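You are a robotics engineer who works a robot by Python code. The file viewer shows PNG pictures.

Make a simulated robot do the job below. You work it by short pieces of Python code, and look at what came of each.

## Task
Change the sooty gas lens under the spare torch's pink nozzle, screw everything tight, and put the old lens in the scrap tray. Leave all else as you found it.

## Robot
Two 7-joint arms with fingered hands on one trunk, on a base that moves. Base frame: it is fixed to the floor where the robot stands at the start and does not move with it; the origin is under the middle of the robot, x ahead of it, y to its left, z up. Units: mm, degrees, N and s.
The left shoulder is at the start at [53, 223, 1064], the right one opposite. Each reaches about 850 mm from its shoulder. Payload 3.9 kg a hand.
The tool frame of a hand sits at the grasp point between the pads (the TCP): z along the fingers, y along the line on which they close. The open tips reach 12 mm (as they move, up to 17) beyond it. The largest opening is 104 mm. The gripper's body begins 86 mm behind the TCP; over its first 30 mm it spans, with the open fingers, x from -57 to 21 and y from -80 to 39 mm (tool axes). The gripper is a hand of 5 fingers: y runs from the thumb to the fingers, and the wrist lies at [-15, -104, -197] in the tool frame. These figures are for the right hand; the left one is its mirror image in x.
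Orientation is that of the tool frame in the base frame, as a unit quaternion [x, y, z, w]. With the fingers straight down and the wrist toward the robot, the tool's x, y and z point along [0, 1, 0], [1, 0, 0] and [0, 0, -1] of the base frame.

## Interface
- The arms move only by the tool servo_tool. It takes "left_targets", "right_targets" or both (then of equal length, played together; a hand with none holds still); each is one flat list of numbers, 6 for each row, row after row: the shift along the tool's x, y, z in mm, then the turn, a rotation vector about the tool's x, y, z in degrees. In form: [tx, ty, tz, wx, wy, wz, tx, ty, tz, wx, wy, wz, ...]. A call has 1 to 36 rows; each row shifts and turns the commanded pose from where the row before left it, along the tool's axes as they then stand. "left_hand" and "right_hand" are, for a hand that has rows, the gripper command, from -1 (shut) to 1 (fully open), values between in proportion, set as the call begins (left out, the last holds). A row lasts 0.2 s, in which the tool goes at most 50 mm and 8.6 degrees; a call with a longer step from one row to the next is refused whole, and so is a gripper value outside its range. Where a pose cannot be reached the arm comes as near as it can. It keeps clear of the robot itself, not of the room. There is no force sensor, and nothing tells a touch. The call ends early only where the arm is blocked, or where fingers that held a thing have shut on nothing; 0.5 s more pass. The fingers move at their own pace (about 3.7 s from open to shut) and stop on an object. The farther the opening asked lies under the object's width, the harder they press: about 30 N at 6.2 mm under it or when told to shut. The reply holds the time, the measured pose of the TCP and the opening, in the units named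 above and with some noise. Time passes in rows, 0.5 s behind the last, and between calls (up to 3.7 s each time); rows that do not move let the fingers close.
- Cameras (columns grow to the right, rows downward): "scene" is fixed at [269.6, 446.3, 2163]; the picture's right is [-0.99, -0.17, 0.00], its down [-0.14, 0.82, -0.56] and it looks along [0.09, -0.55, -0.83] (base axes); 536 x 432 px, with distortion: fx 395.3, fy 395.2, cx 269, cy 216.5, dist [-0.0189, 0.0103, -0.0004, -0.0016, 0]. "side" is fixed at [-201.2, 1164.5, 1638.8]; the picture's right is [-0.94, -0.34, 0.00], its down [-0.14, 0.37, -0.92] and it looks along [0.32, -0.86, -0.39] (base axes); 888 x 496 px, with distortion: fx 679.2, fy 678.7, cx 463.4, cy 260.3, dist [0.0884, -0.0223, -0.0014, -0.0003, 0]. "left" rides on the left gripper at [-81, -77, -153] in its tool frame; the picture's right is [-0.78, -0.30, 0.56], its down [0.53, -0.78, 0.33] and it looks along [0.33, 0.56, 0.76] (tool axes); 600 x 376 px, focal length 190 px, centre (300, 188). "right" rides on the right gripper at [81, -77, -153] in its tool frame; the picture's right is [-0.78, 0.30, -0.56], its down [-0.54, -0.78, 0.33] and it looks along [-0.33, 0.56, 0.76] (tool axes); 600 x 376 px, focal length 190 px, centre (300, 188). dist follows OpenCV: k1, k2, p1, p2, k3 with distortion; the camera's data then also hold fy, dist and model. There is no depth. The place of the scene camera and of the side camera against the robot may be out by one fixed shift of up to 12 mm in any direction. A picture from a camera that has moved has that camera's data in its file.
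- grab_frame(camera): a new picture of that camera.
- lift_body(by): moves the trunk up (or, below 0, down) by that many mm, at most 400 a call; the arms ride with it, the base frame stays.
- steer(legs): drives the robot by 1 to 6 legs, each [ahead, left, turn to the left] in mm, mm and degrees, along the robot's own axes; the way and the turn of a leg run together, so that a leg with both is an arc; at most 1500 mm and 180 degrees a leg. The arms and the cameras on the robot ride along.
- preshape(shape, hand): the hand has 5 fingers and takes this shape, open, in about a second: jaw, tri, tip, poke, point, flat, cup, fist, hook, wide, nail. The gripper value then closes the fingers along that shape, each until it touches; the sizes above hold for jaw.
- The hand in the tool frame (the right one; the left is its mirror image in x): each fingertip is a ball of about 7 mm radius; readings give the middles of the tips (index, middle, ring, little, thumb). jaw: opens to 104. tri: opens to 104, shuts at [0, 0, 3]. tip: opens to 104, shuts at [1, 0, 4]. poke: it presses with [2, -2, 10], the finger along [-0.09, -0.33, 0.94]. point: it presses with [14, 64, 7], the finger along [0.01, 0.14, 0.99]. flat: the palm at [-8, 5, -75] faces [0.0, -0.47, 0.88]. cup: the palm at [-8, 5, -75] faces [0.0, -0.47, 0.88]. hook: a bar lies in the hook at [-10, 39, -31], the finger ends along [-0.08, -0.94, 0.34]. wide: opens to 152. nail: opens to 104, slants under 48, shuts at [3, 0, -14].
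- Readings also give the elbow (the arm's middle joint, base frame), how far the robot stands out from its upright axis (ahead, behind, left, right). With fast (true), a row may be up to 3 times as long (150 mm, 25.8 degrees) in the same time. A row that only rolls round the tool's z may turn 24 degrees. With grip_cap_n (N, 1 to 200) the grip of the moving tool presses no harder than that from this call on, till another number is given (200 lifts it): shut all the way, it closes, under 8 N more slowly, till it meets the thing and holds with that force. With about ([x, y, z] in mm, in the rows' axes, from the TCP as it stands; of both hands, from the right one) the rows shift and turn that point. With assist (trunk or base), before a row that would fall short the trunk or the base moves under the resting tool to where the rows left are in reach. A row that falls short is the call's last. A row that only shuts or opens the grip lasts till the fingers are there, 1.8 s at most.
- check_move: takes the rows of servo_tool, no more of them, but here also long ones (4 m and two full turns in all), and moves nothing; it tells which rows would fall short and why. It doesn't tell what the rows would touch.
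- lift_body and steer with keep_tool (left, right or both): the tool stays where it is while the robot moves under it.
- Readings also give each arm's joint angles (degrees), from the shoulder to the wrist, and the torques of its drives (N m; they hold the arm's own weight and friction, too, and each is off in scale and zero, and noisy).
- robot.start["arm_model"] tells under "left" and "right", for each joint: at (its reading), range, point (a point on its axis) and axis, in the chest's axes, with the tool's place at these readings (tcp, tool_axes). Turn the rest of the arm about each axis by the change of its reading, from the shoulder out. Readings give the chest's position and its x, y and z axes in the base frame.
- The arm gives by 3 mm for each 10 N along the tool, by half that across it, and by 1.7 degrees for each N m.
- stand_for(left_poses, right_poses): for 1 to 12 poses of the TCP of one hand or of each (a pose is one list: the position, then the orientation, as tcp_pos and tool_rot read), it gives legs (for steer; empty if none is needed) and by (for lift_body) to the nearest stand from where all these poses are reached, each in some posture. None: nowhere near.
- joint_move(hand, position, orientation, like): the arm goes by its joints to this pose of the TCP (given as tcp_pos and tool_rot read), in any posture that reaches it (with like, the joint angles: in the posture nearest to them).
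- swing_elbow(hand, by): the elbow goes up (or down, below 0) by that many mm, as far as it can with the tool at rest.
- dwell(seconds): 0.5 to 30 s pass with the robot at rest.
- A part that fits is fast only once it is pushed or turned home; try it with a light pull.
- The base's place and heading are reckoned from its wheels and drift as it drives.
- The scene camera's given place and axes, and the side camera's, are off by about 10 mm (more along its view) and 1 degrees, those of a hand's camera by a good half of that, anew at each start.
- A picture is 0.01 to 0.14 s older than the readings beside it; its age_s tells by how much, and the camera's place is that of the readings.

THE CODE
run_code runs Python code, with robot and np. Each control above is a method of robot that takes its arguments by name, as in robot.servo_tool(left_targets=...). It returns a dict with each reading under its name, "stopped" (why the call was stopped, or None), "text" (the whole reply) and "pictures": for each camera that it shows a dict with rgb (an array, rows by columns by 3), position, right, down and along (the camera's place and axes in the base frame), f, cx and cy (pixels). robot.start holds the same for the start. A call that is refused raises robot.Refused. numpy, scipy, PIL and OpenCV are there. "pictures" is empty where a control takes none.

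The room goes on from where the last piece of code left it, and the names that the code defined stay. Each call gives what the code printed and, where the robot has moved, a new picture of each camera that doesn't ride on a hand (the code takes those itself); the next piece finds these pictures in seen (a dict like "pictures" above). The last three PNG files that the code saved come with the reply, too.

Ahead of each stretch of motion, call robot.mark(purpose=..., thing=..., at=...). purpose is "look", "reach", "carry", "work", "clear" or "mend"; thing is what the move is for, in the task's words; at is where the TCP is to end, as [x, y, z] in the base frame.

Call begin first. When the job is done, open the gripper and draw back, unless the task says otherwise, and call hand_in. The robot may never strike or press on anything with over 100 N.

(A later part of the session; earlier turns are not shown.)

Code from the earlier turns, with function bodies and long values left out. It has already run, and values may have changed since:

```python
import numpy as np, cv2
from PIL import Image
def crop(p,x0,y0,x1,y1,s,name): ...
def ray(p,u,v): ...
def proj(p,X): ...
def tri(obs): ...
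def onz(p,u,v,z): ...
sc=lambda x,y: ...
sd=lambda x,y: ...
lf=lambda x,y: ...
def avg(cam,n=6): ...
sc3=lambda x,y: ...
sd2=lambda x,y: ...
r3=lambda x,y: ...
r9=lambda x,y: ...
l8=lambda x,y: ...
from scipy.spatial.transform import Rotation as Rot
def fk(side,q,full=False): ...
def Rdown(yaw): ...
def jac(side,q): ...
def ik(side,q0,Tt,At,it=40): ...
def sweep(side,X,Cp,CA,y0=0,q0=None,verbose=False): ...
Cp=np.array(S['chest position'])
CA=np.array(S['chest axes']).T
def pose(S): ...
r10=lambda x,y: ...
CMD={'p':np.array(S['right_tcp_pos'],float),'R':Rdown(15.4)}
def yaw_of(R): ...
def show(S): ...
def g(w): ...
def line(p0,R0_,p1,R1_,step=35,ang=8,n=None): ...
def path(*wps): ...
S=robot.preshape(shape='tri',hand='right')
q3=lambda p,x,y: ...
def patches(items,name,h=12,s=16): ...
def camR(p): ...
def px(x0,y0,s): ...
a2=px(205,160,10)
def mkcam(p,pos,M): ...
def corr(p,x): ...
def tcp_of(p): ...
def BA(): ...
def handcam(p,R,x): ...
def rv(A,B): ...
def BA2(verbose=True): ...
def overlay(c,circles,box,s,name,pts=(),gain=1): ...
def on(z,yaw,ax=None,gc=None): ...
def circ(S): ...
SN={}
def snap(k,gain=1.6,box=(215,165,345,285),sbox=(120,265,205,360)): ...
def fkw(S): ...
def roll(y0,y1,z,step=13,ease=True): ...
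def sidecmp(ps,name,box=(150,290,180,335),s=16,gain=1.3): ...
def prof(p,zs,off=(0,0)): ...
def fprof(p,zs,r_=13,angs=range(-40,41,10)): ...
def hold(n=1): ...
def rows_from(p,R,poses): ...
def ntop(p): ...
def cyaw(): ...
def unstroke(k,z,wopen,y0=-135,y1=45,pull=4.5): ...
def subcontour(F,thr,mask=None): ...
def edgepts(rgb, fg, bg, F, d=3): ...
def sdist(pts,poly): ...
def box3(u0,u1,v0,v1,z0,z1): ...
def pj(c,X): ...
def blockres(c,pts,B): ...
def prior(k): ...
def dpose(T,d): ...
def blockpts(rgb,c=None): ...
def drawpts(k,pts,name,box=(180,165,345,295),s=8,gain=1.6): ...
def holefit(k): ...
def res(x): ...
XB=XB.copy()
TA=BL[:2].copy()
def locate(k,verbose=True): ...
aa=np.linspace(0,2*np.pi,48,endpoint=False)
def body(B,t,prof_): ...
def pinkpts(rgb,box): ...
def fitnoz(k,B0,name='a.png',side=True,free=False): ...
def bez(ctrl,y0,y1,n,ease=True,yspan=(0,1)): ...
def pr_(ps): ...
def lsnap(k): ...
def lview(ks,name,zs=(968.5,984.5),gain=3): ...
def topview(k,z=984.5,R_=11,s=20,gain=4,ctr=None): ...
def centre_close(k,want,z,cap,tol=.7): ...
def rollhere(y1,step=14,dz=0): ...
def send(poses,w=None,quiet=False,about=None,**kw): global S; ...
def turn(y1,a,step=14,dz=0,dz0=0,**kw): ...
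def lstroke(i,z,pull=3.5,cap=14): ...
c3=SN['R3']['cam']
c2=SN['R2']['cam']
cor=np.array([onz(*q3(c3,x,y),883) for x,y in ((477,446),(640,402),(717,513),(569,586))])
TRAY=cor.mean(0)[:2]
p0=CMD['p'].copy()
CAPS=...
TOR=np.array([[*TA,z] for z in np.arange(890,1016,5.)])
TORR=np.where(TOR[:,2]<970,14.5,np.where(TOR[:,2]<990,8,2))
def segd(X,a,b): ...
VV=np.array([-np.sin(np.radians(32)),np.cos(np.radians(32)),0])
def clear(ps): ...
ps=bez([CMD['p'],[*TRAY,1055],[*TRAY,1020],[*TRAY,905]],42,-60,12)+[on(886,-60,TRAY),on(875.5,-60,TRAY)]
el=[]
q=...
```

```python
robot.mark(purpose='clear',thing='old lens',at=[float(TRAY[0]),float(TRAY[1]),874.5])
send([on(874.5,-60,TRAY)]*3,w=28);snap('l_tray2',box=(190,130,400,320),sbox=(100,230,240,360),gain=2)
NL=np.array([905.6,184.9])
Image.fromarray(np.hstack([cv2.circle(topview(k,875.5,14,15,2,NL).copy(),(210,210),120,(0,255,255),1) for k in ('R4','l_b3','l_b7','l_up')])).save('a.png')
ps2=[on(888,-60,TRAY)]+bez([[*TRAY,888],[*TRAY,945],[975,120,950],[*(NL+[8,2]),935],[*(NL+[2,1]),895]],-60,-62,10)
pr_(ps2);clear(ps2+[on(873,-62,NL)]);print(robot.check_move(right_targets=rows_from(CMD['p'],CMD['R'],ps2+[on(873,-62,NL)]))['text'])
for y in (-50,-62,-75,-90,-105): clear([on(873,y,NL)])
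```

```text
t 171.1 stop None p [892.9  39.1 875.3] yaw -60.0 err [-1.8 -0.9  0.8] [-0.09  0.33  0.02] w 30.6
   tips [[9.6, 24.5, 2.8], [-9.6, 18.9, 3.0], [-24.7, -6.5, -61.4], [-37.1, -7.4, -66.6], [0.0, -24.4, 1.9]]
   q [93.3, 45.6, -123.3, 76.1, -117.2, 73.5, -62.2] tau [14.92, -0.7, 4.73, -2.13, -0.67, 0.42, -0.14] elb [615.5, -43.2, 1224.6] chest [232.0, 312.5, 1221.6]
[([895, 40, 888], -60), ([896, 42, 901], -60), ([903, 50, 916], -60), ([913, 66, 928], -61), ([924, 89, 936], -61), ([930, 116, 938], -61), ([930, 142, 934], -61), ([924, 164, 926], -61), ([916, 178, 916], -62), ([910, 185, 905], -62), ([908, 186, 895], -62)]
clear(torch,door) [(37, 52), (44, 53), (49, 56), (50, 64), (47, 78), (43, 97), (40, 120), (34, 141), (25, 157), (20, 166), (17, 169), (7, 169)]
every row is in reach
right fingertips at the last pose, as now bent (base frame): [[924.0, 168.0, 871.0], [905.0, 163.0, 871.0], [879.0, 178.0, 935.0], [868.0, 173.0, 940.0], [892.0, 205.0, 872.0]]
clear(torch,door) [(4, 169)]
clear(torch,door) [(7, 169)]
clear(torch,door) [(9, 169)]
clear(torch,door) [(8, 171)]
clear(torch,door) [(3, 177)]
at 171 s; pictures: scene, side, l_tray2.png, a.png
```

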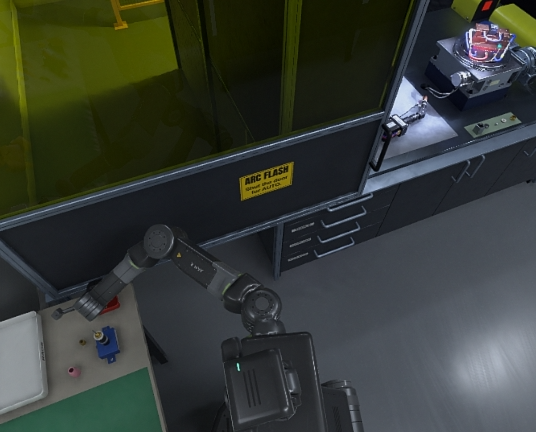

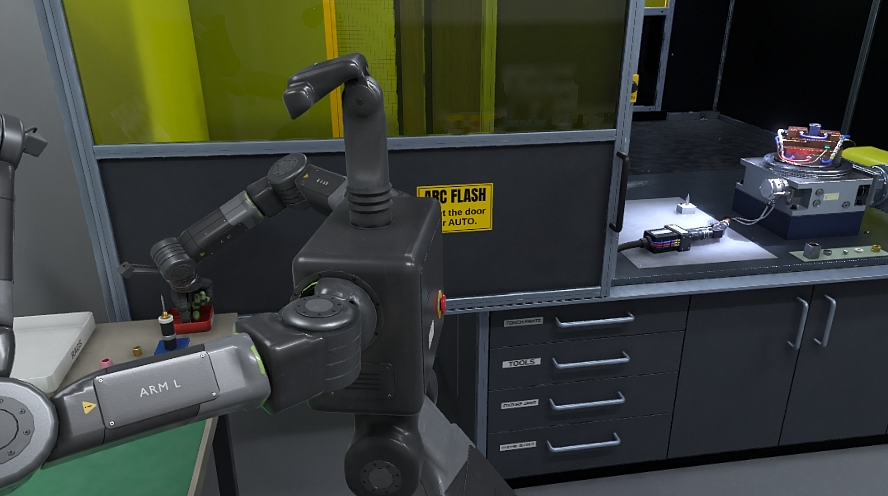

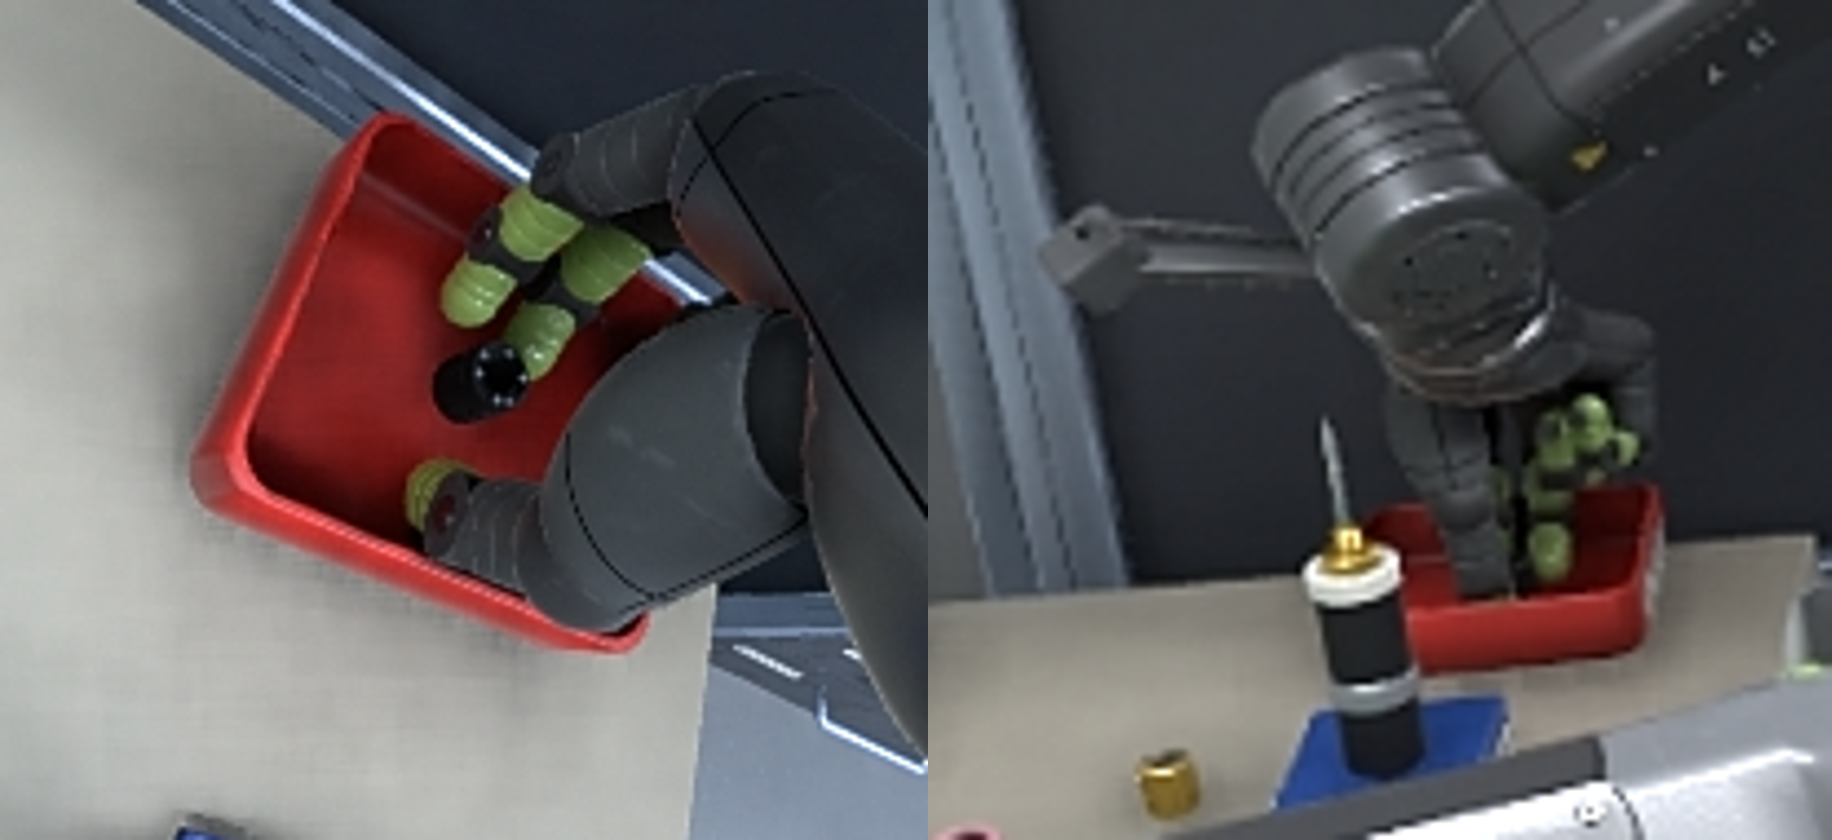

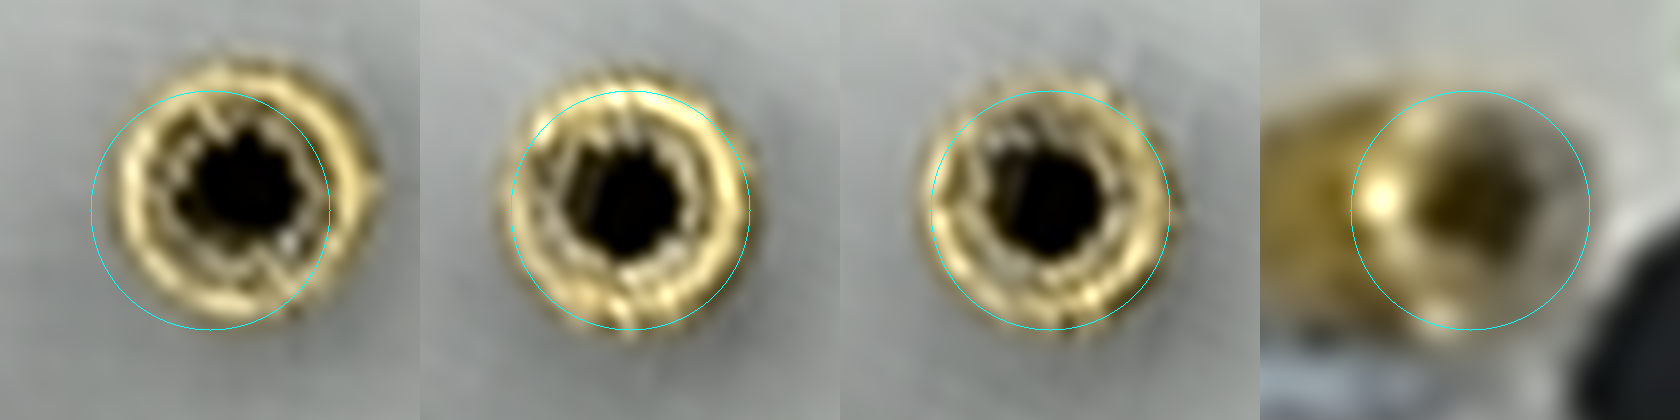

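```python
NL=np.array([905.7,185.3]);NLC=NL+[1.7,1.2]
ps2=[on(888,-60,TRAY+[-1,2])]+bez([[*(TRAY+[-1,2]),888],[*TRAY,950],[965,120,950],[*(NL+[8,2]),935],[*NLC,893]],-60,-76,10)
clear(ps2);print(robot.check_move(right_targets=rows_from(CMD['p'],CMD['R'],ps2+[on(872,-76,NLC)]))['text'])
robot.mark(purpose='reach',thing='new gas lens',at=[905.7,185.3,873])
send(ps2);snap('w_above',box=(235,185,335,275),sbox=(95,275,215,370),gain=2);T=locate('w_above')
overlay(SN['w_above']['cam'],[([*NL,859.4],8),([*NL,875.4],8)],(255,200,315,255),18,'a.png',gain=2)
```

```text
clear(torch,door) [(36, 54), (43, 54), (48, 57), (49, 65), (47, 79), (44, 99), (43, 121), (35, 142), (28, 158), (23, 167), (18, 169)]
every row is in reach
right fingertips at the last pose, as now bent (base frame): [[921.0, 165.0, 870.0], [901.0, 165.0, 870.0], [880.0, 186.0, 934.0], [868.0, 184.0, 939.0], [900.0, 209.0, 871.0]]
t 174.0 stop None p [906.5 186.1 894.3] yaw -75.6 err [-0.9 -0.4  1.3] [-0.34 -0.04  0.36] w 27.2
   tips [[8.7, 20.4, 3.5], [-8.8, 21.3, 3.6], [-25.3, -6.7, -55.6], [-36.9, -7.8, -61.1], [0.2, -22.0, 2.8]]
   q [89.0, 20.9, -116.2, 54.1, -105.9, 89.4, -51.8] tau [18.07, -0.07, 4.03, -2.25, -0.61, 0.48, -0.17] elb [655.4, 96.3, 1202.1] chest [231.2, 313.9, 1222.3]
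w_above 172 d [ 1.38  1.41  0.29 -0.02  0.01 -0.01] true [908.1 187.3 895.5] true-cmd [0.7 0.8 2.5] axis in tool [-86.1  -9.4] [-1.1  0.3]
at 174 s; pictures: scene, side, w_above.png, a.png
```

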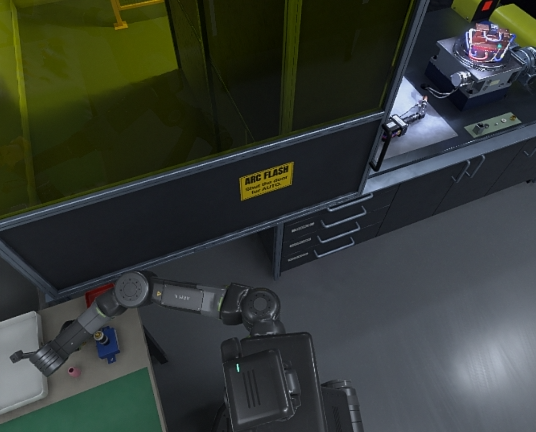

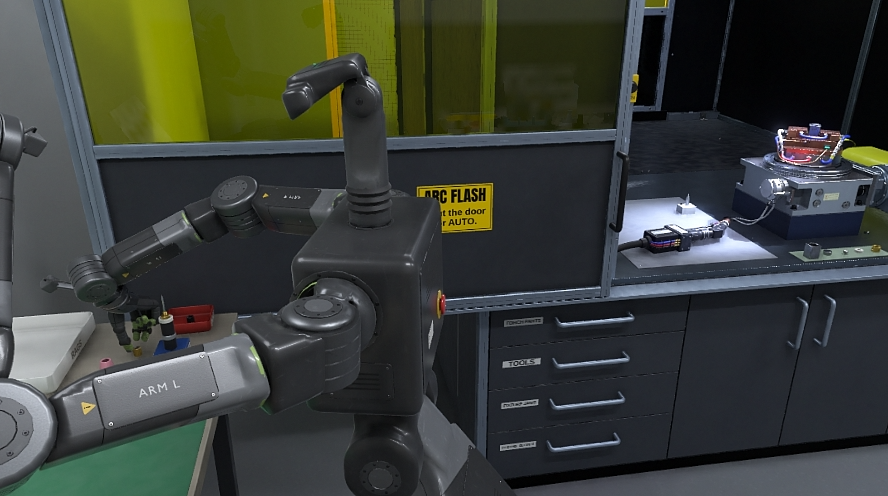

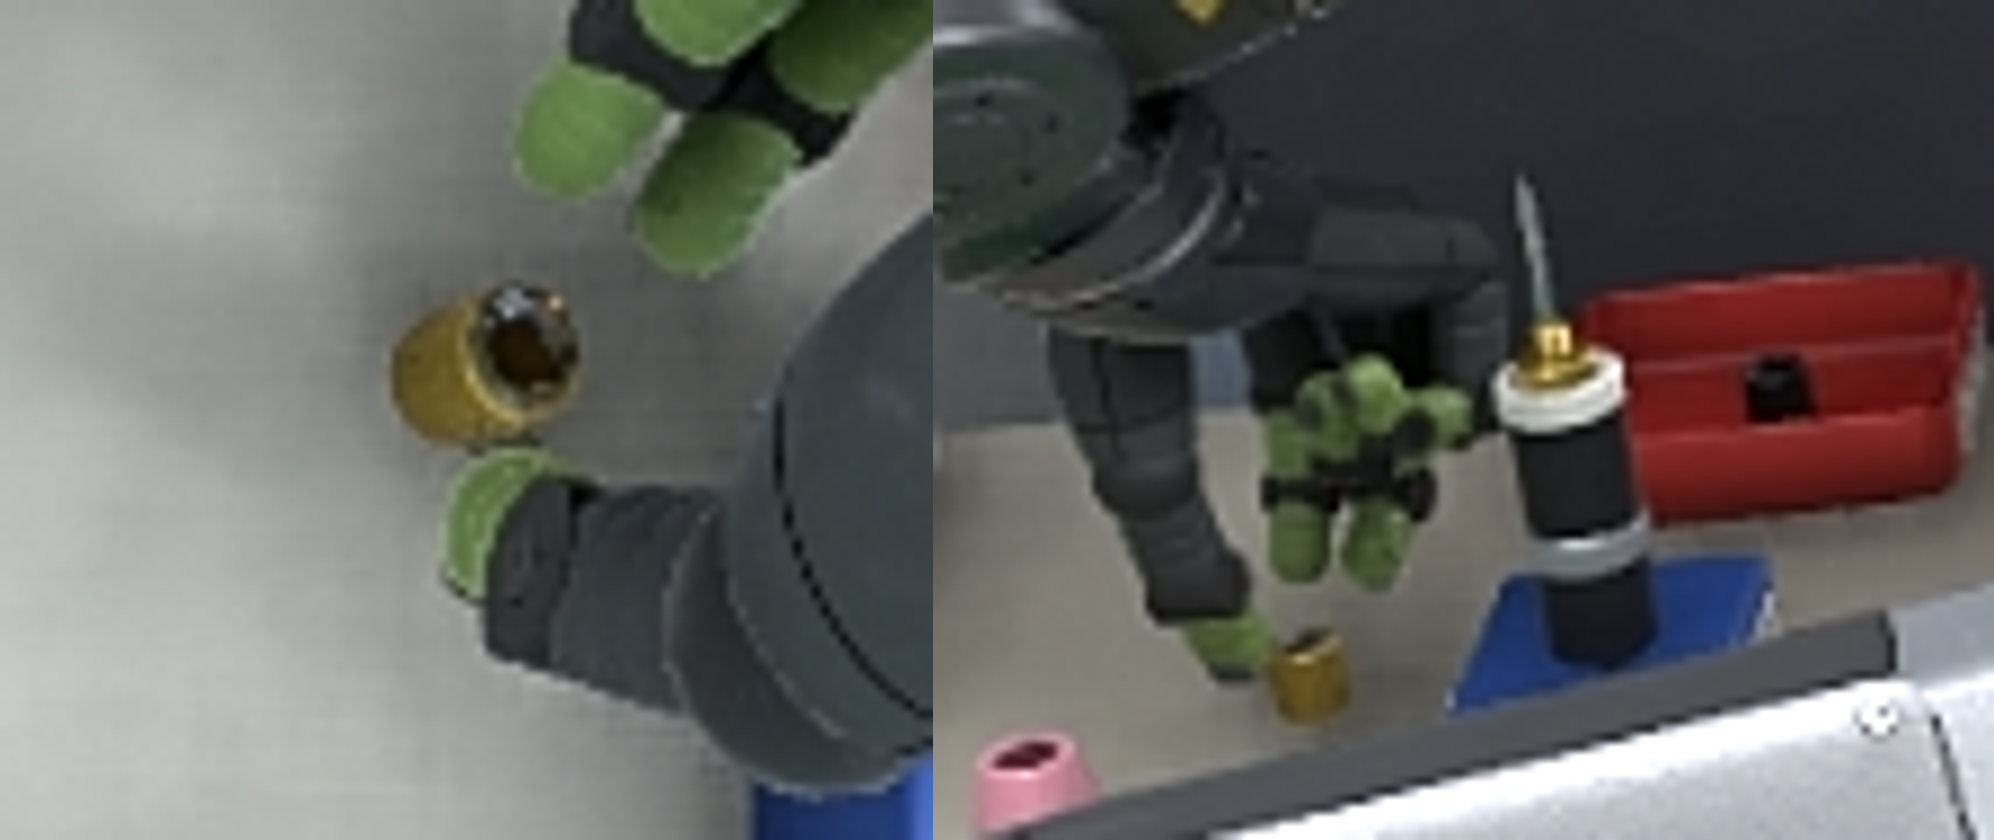

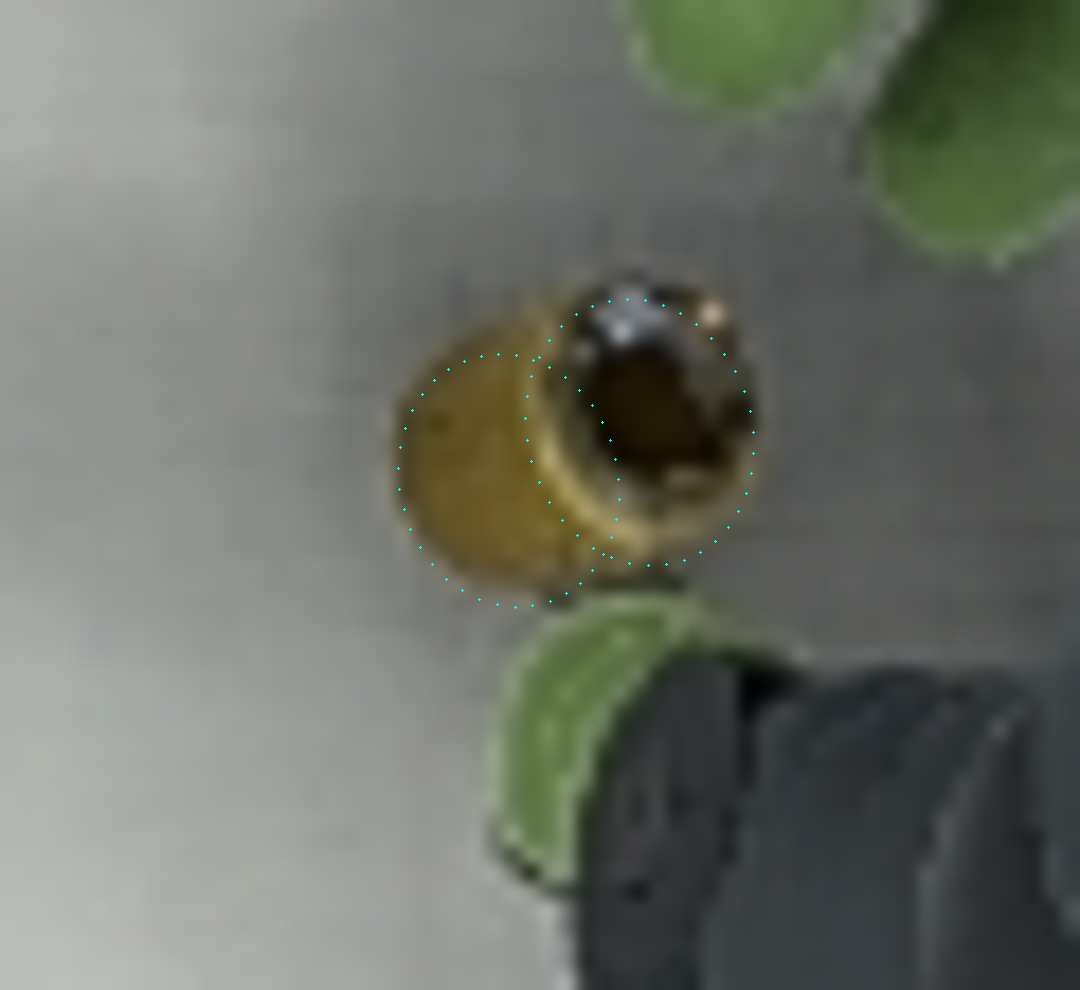

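```python
NLC=np.array([906.2,185.5])
send([on(880,-76,NLC),on(871.7,-76,NLC)]);snap('w_at',box=(245,185,325,260),sbox=(95,275,215,370),gain=2);T=locate('w_at');print(prior('w_at')[0])
TC=handcam(np.zeros(3),np.eye(3),XB)   # camera in the tool frame
def lens_circles(C,t,prof_=((-8,8),(8,8),(8,4.3))):
    # tool frame; C centre, t lean of the top toward tool +x,+y (deg)
    R=Rot.from_rotvec(np.radians([t[1],-t[0],0])).as_matrix()
    return [np.array(C)+np.c_[r_*np.cos(aa),r_*np.sin(aa),-h+0*aa]@R.T for h,r_ in prof_]
def showlens(k,C,t,name='a.png',gain=2.2): return drawpts(k,[pj(TC,x) for x in lens_circles(C,t)],name,(272,198,322,243),22,gain)
showlens('w_at',[.3,.8,prior('w_at')[0][2]-867.4],(0,0));
```

```text
t 174.7 stop None p [904.2 184.8 873.4] yaw -75.6 err [-2.  -0.7  1.7] [-0.34 -0.04  0.36] w 27.2
   tips [[8.7, 20.4, 3.5], [-8.8, 21.3, 3.6], [-25.3, -6.7, -55.6], [-36.9, -7.8, -61.1], [0.2, -22.0, 2.8]]
   q [86.7, 20.4, -116.6, 52.8, -106.5, 87.5, -51.2] tau [18.27, 0.02, 3.75, -2.11, -0.66, 0.43, -0.12] elb [655.1, 97.1, 1191.5] chest [231.3, 313.9, 1222.3]
w_at 174 d [ 1.68  0.56  0.44 -0.05  0.01 -0.  ] true [906.2 185.3 873.2] true-cmd [ 0.  -0.2  1.5] axis in tool [-83.8 -10.9] [-1.1  0.3]
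[904.54682886 184.70835118 872.75291508]
at 175 s; pictures: scene, side, w_at.png, a.png
```

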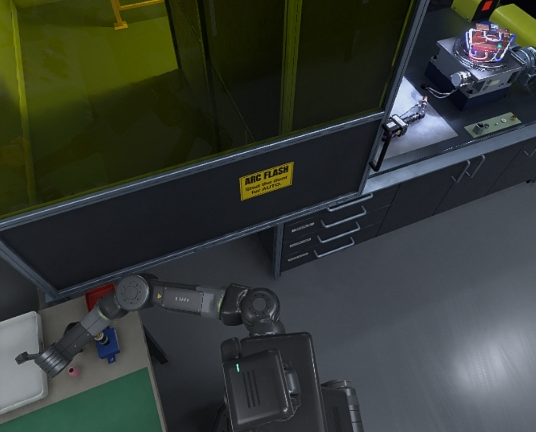

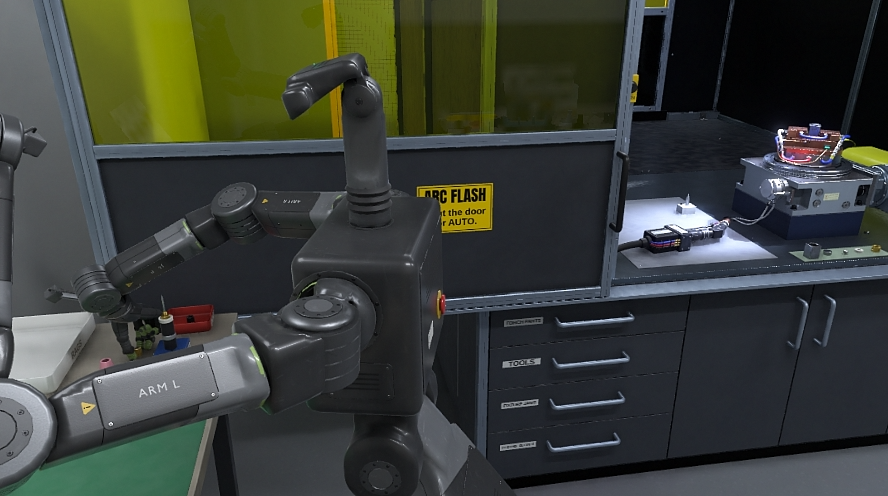

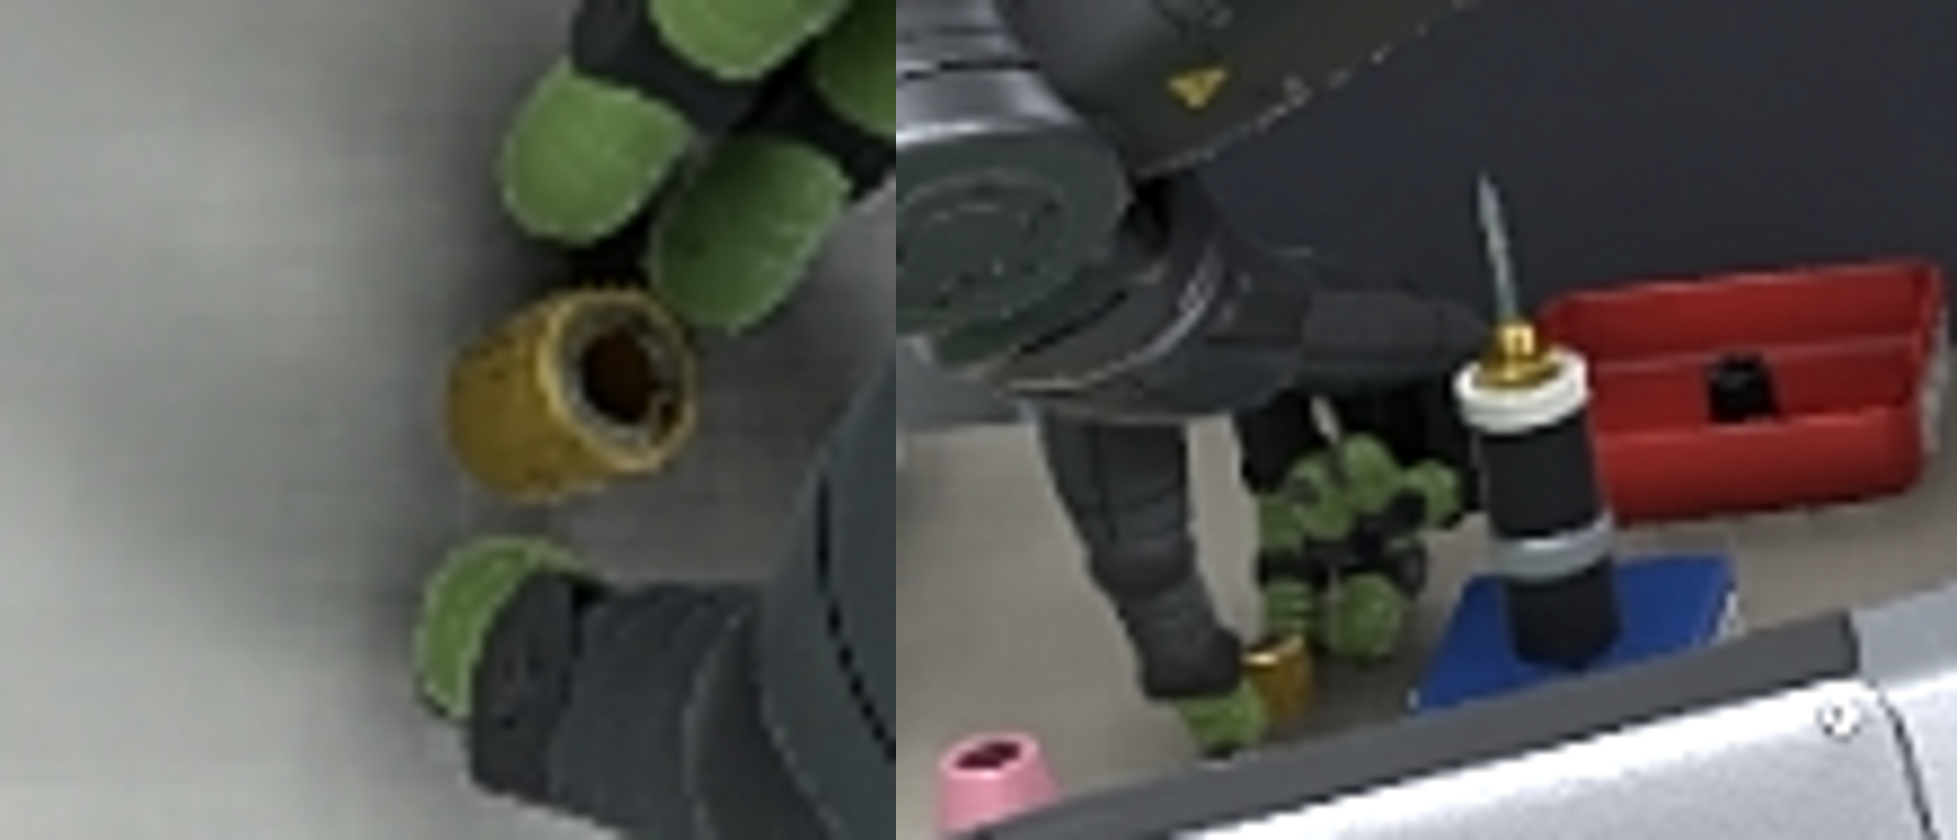

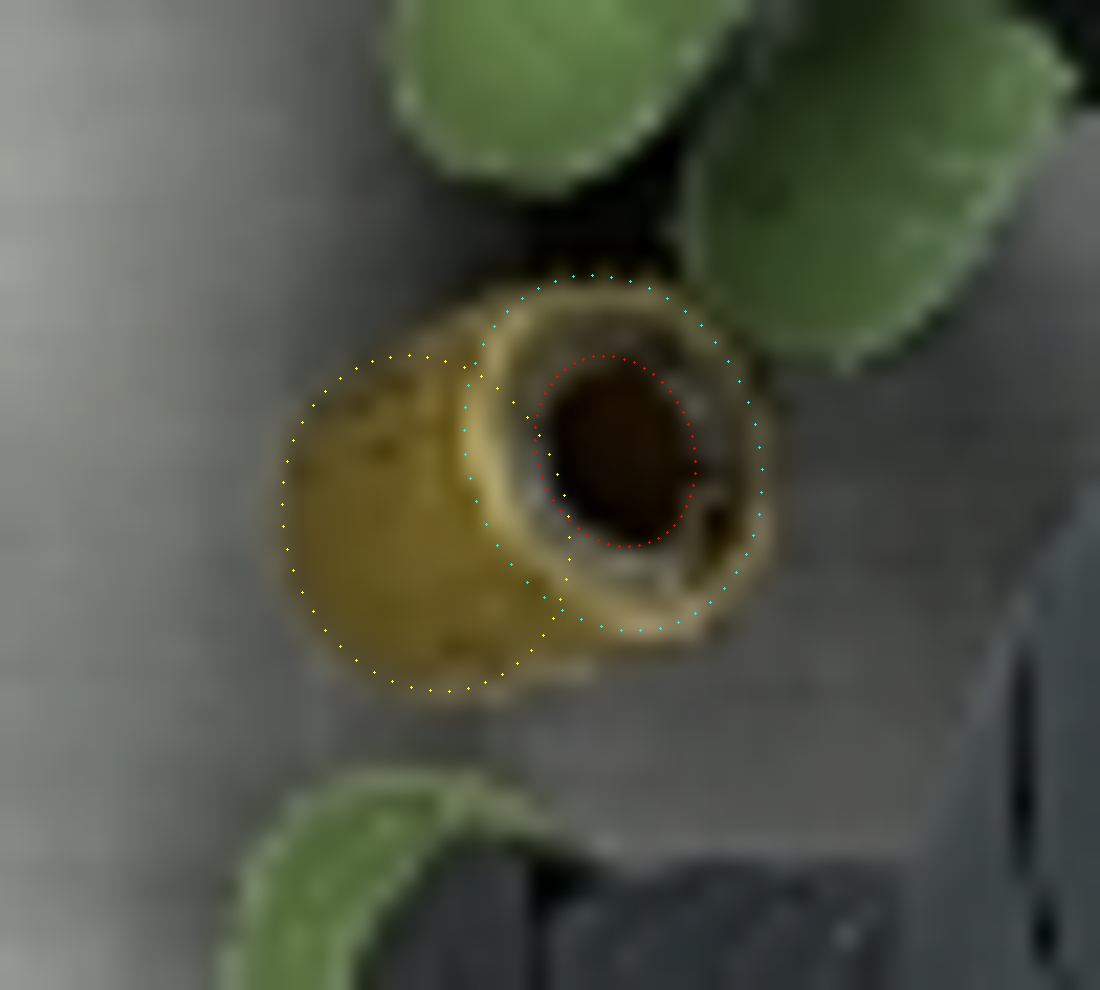

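```python
send(hold(),w=0,grip_cap_n=11);print(circ(S));snap('w_g',box=(245,185,325,260),sbox=(95,275,215,370),gain=2)
showlens('w_g',[.3,.8,prior('w_g')[0][2]-867.4],(0,0));print(prior('w_g')[0])
```

```text
t 177.3 stop None p [904.4 183.9 873.4] yaw -75.6 err [-1.8 -1.6  1.7] [-0.23 -0.03  0.36] w 6.2
   tips [[8.8, 11.7, 3.9], [-7.8, 8.8, 2.2], [-25.2, -5.7, -65.1], [-36.1, -6.5, -70.3], [-0.4, -10.7, 2.7]]
   q [86.7, 20.5, -116.6, 52.9, -106.5, 87.5, -51.2] tau [18.37, 0.59, 4.03, -2.12, -0.66, 0.45, -0.13] elb [655.1, 97.1, 1191.5] chest [231.2, 314.0, 1222.3]
(array([2. , 1.4]), np.float64(12.3))
[904.61518168 184.01404555 872.84231672]
at 177 s; pictures: scene, side, w_g.png, a.png
```

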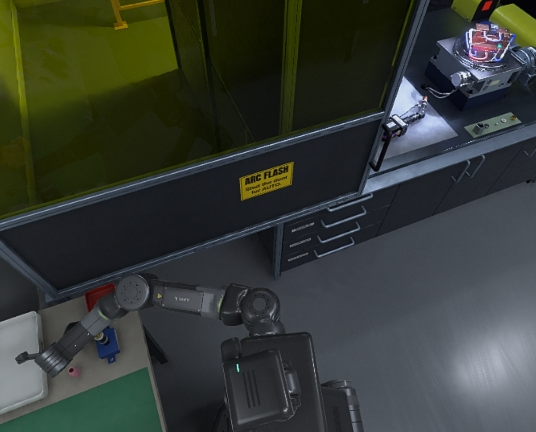

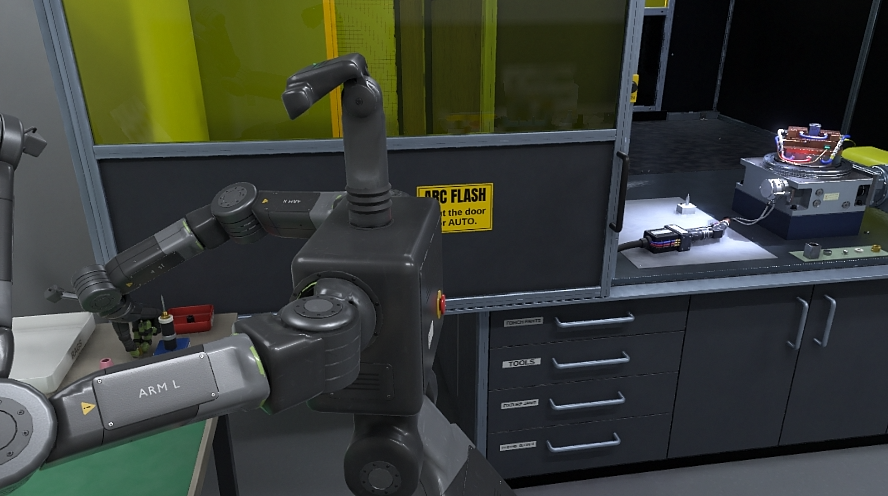

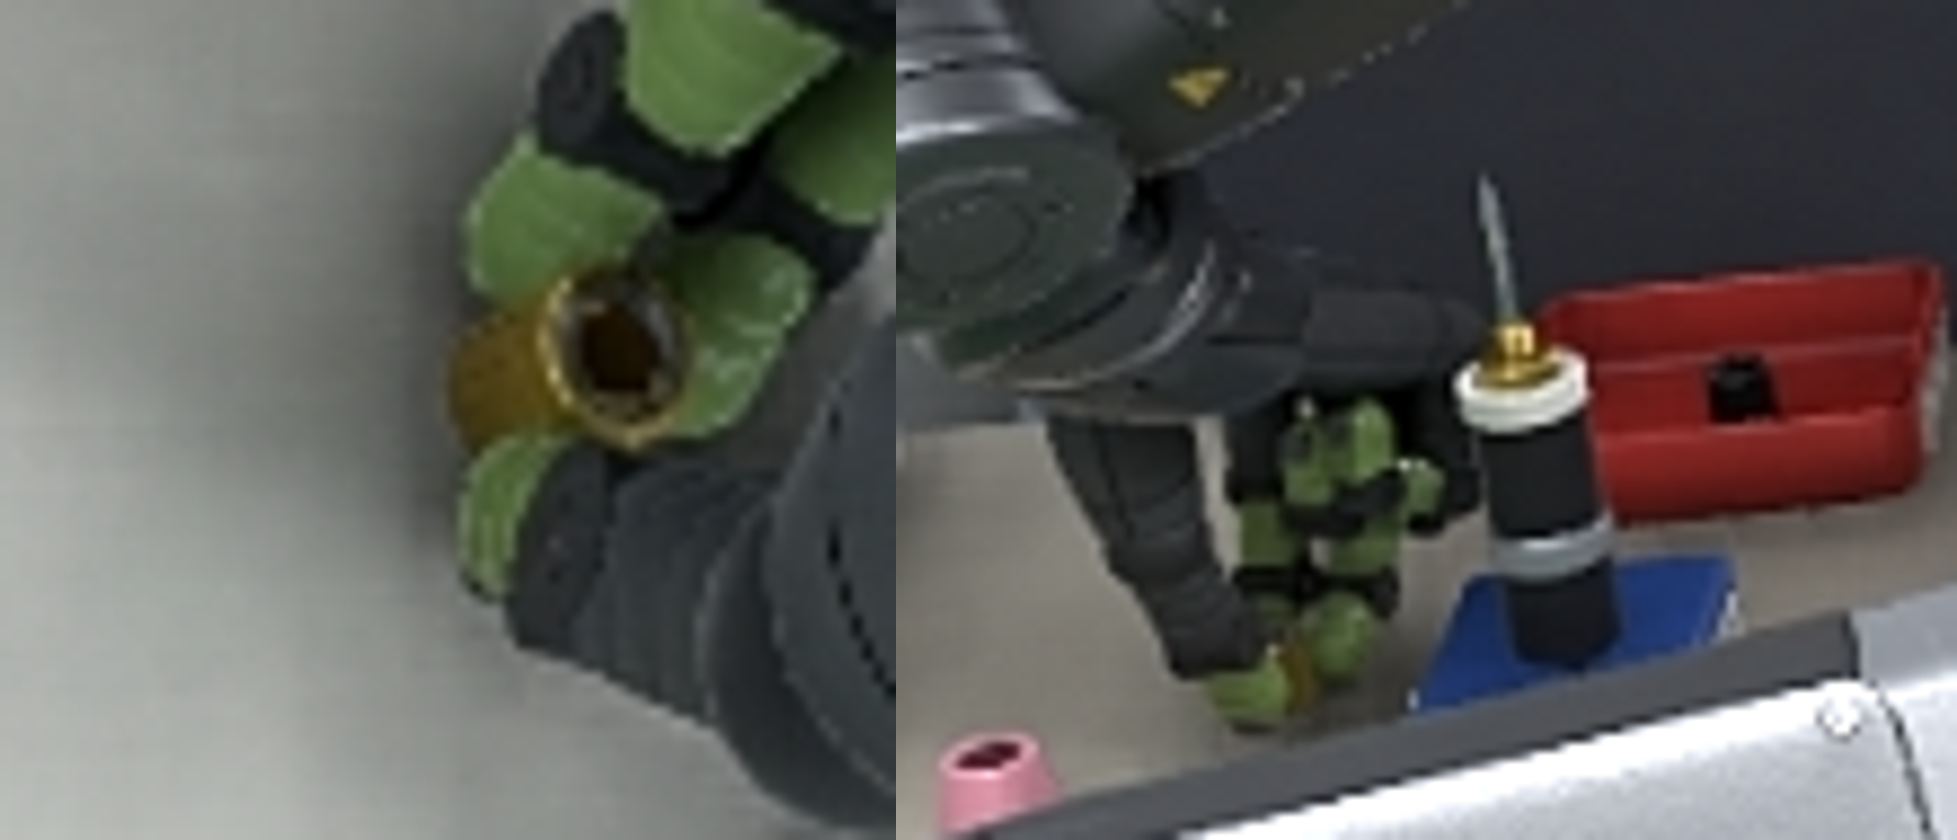

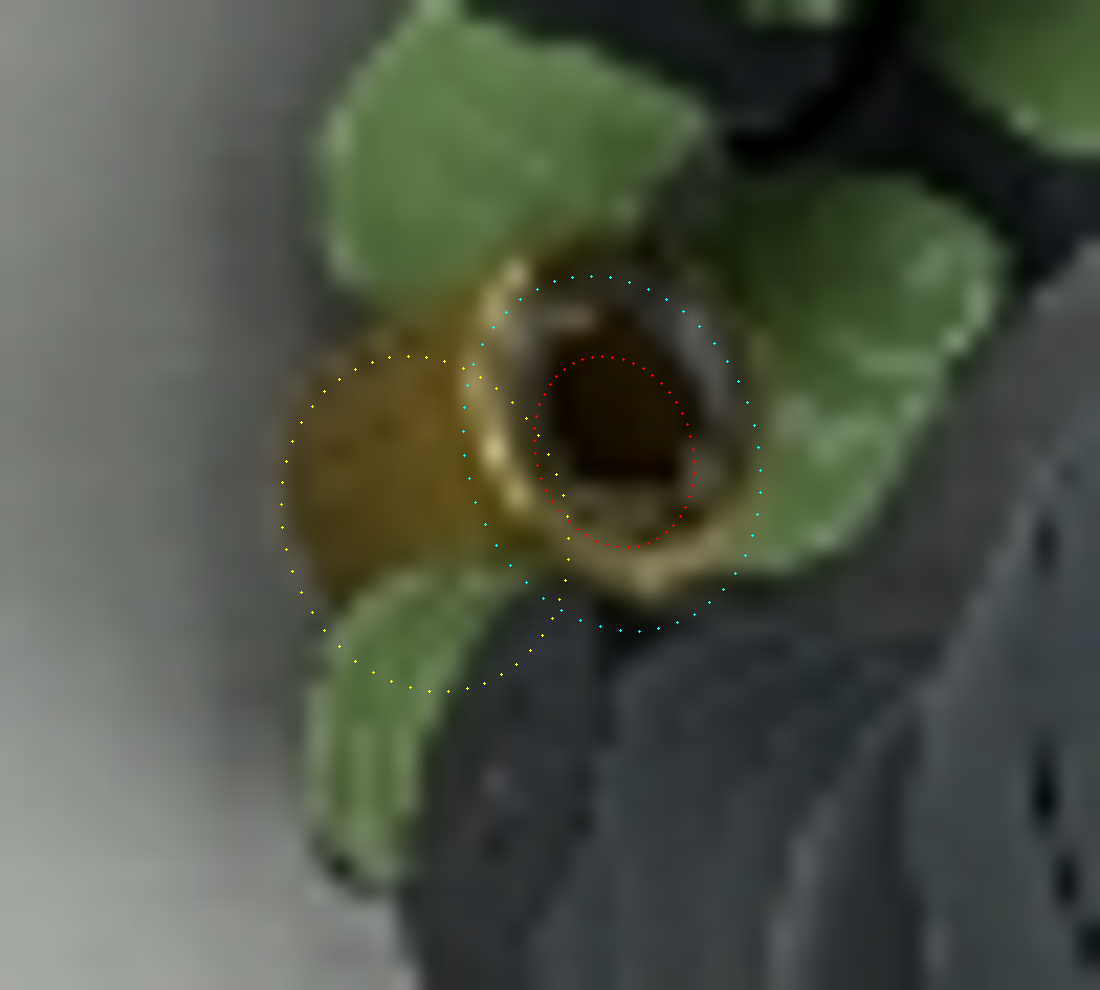

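```python
HB=np.array([1.2,1.5,0])
tgt=np.r_[TA,1035]-Rdown(38)@HB+[2.2,1.2,-.3]
ps=[on(878,-76,NLC),on(893,-76,NLC+[2,0]),on(918,-72,NLC+[5,1]),on(948,-64,NLC+[7,1])]+bez([[*(NLC+[7,1]),948],[918,187,1060],[tgt[0],tgt[1],1085],tgt],-64,38,13,ease=False)
pr_(ps);clear(ps);print(robot.check_move(right_targets=rows_from(CMD['p'],CMD['R'],ps))['text'])
robot.mark(purpose='carry',thing='new gas lens',at=[float(tgt[0]),float(tgt[1]),985])
send(ps);snap('w_hov',box=(245,185,325,260),sbox=(130,265,195,335),gain=1.8);T=locate('w_hov')
showlens('w_hov',[1.2,2,5.2],(1,3),gain=1.8);
```

```text
[([906, 186, 878], -76), ([908, 186, 893], -76), ([911, 186, 918], -72), ([913, 186, 948], -64), ([913, 186, 972], -56), ([909, 186, 994], -48), ([903, 185, 1012], -40), ([895, 184, 1027], -33), ([886, 183, 1039], -25), ([876, 181, 1049], -17), ([865, 180, 1055], -9), ([855, 179, 1059], -1), ([845, 177, 1059], 7), ([837, 176, 1057], 14), ([830, 175, 1053], 22), ([826, 175, 1045], 30), ([824, 174, 1035], 38)]
clear(torch,door) [(11, 169), (18, 168), (26, 167), (39, 166), (45, 167), (51, 168), (49, 170), (41, 171), (34, 172), (29, 174), (26, 177), (25, 181), (24, 185), (23, 190), (20, 195), (16, 199), (9, 191)]
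every row is in reach
right fingertips at the last pose, as now bent (base frame): [[826.0, 188.0, 1032.0], [835.0, 173.0, 1033.0], [833.0, 150.0, 1101.0], [841.0, 141.0, 1106.0], [814.0, 167.0, 1033.0]]
t 181.9 stop None p [ 822.3  174.6 1034.3] yaw 37.9 err [-1.8  0.2 -0.4] [-0.16  0.2  -0.1 ] w 6.1
   tips [[8.8, 11.7, 3.9], [-10.3, 9.0, 3.9], [-24.6, -4.0, -66.6], [-36.1, -6.5, -70.3], [-0.9, -11.4, 1.9]]
   q [112.3, 63.8, -115.3, 103.6, -94.1, 47.0, -160.1] tau [12.13, -2.78, 7.49, -1.16, -0.19, -0.55, -0.02] elb [550.0, -128.0, 1272.9] chest [231.7, 312.0, 1221.4]
w_hov 157 d [-0.41  0.08  0.35 -0.    0.01  0.01] true [ 821.8  175.  1034.9] true-cmd [-2.3  0.6  0.2] axis in tool [-0.3  0.5] [0.5 1.6]
at 182 s; pictures: scene, side, w_hov.png, a.png
```

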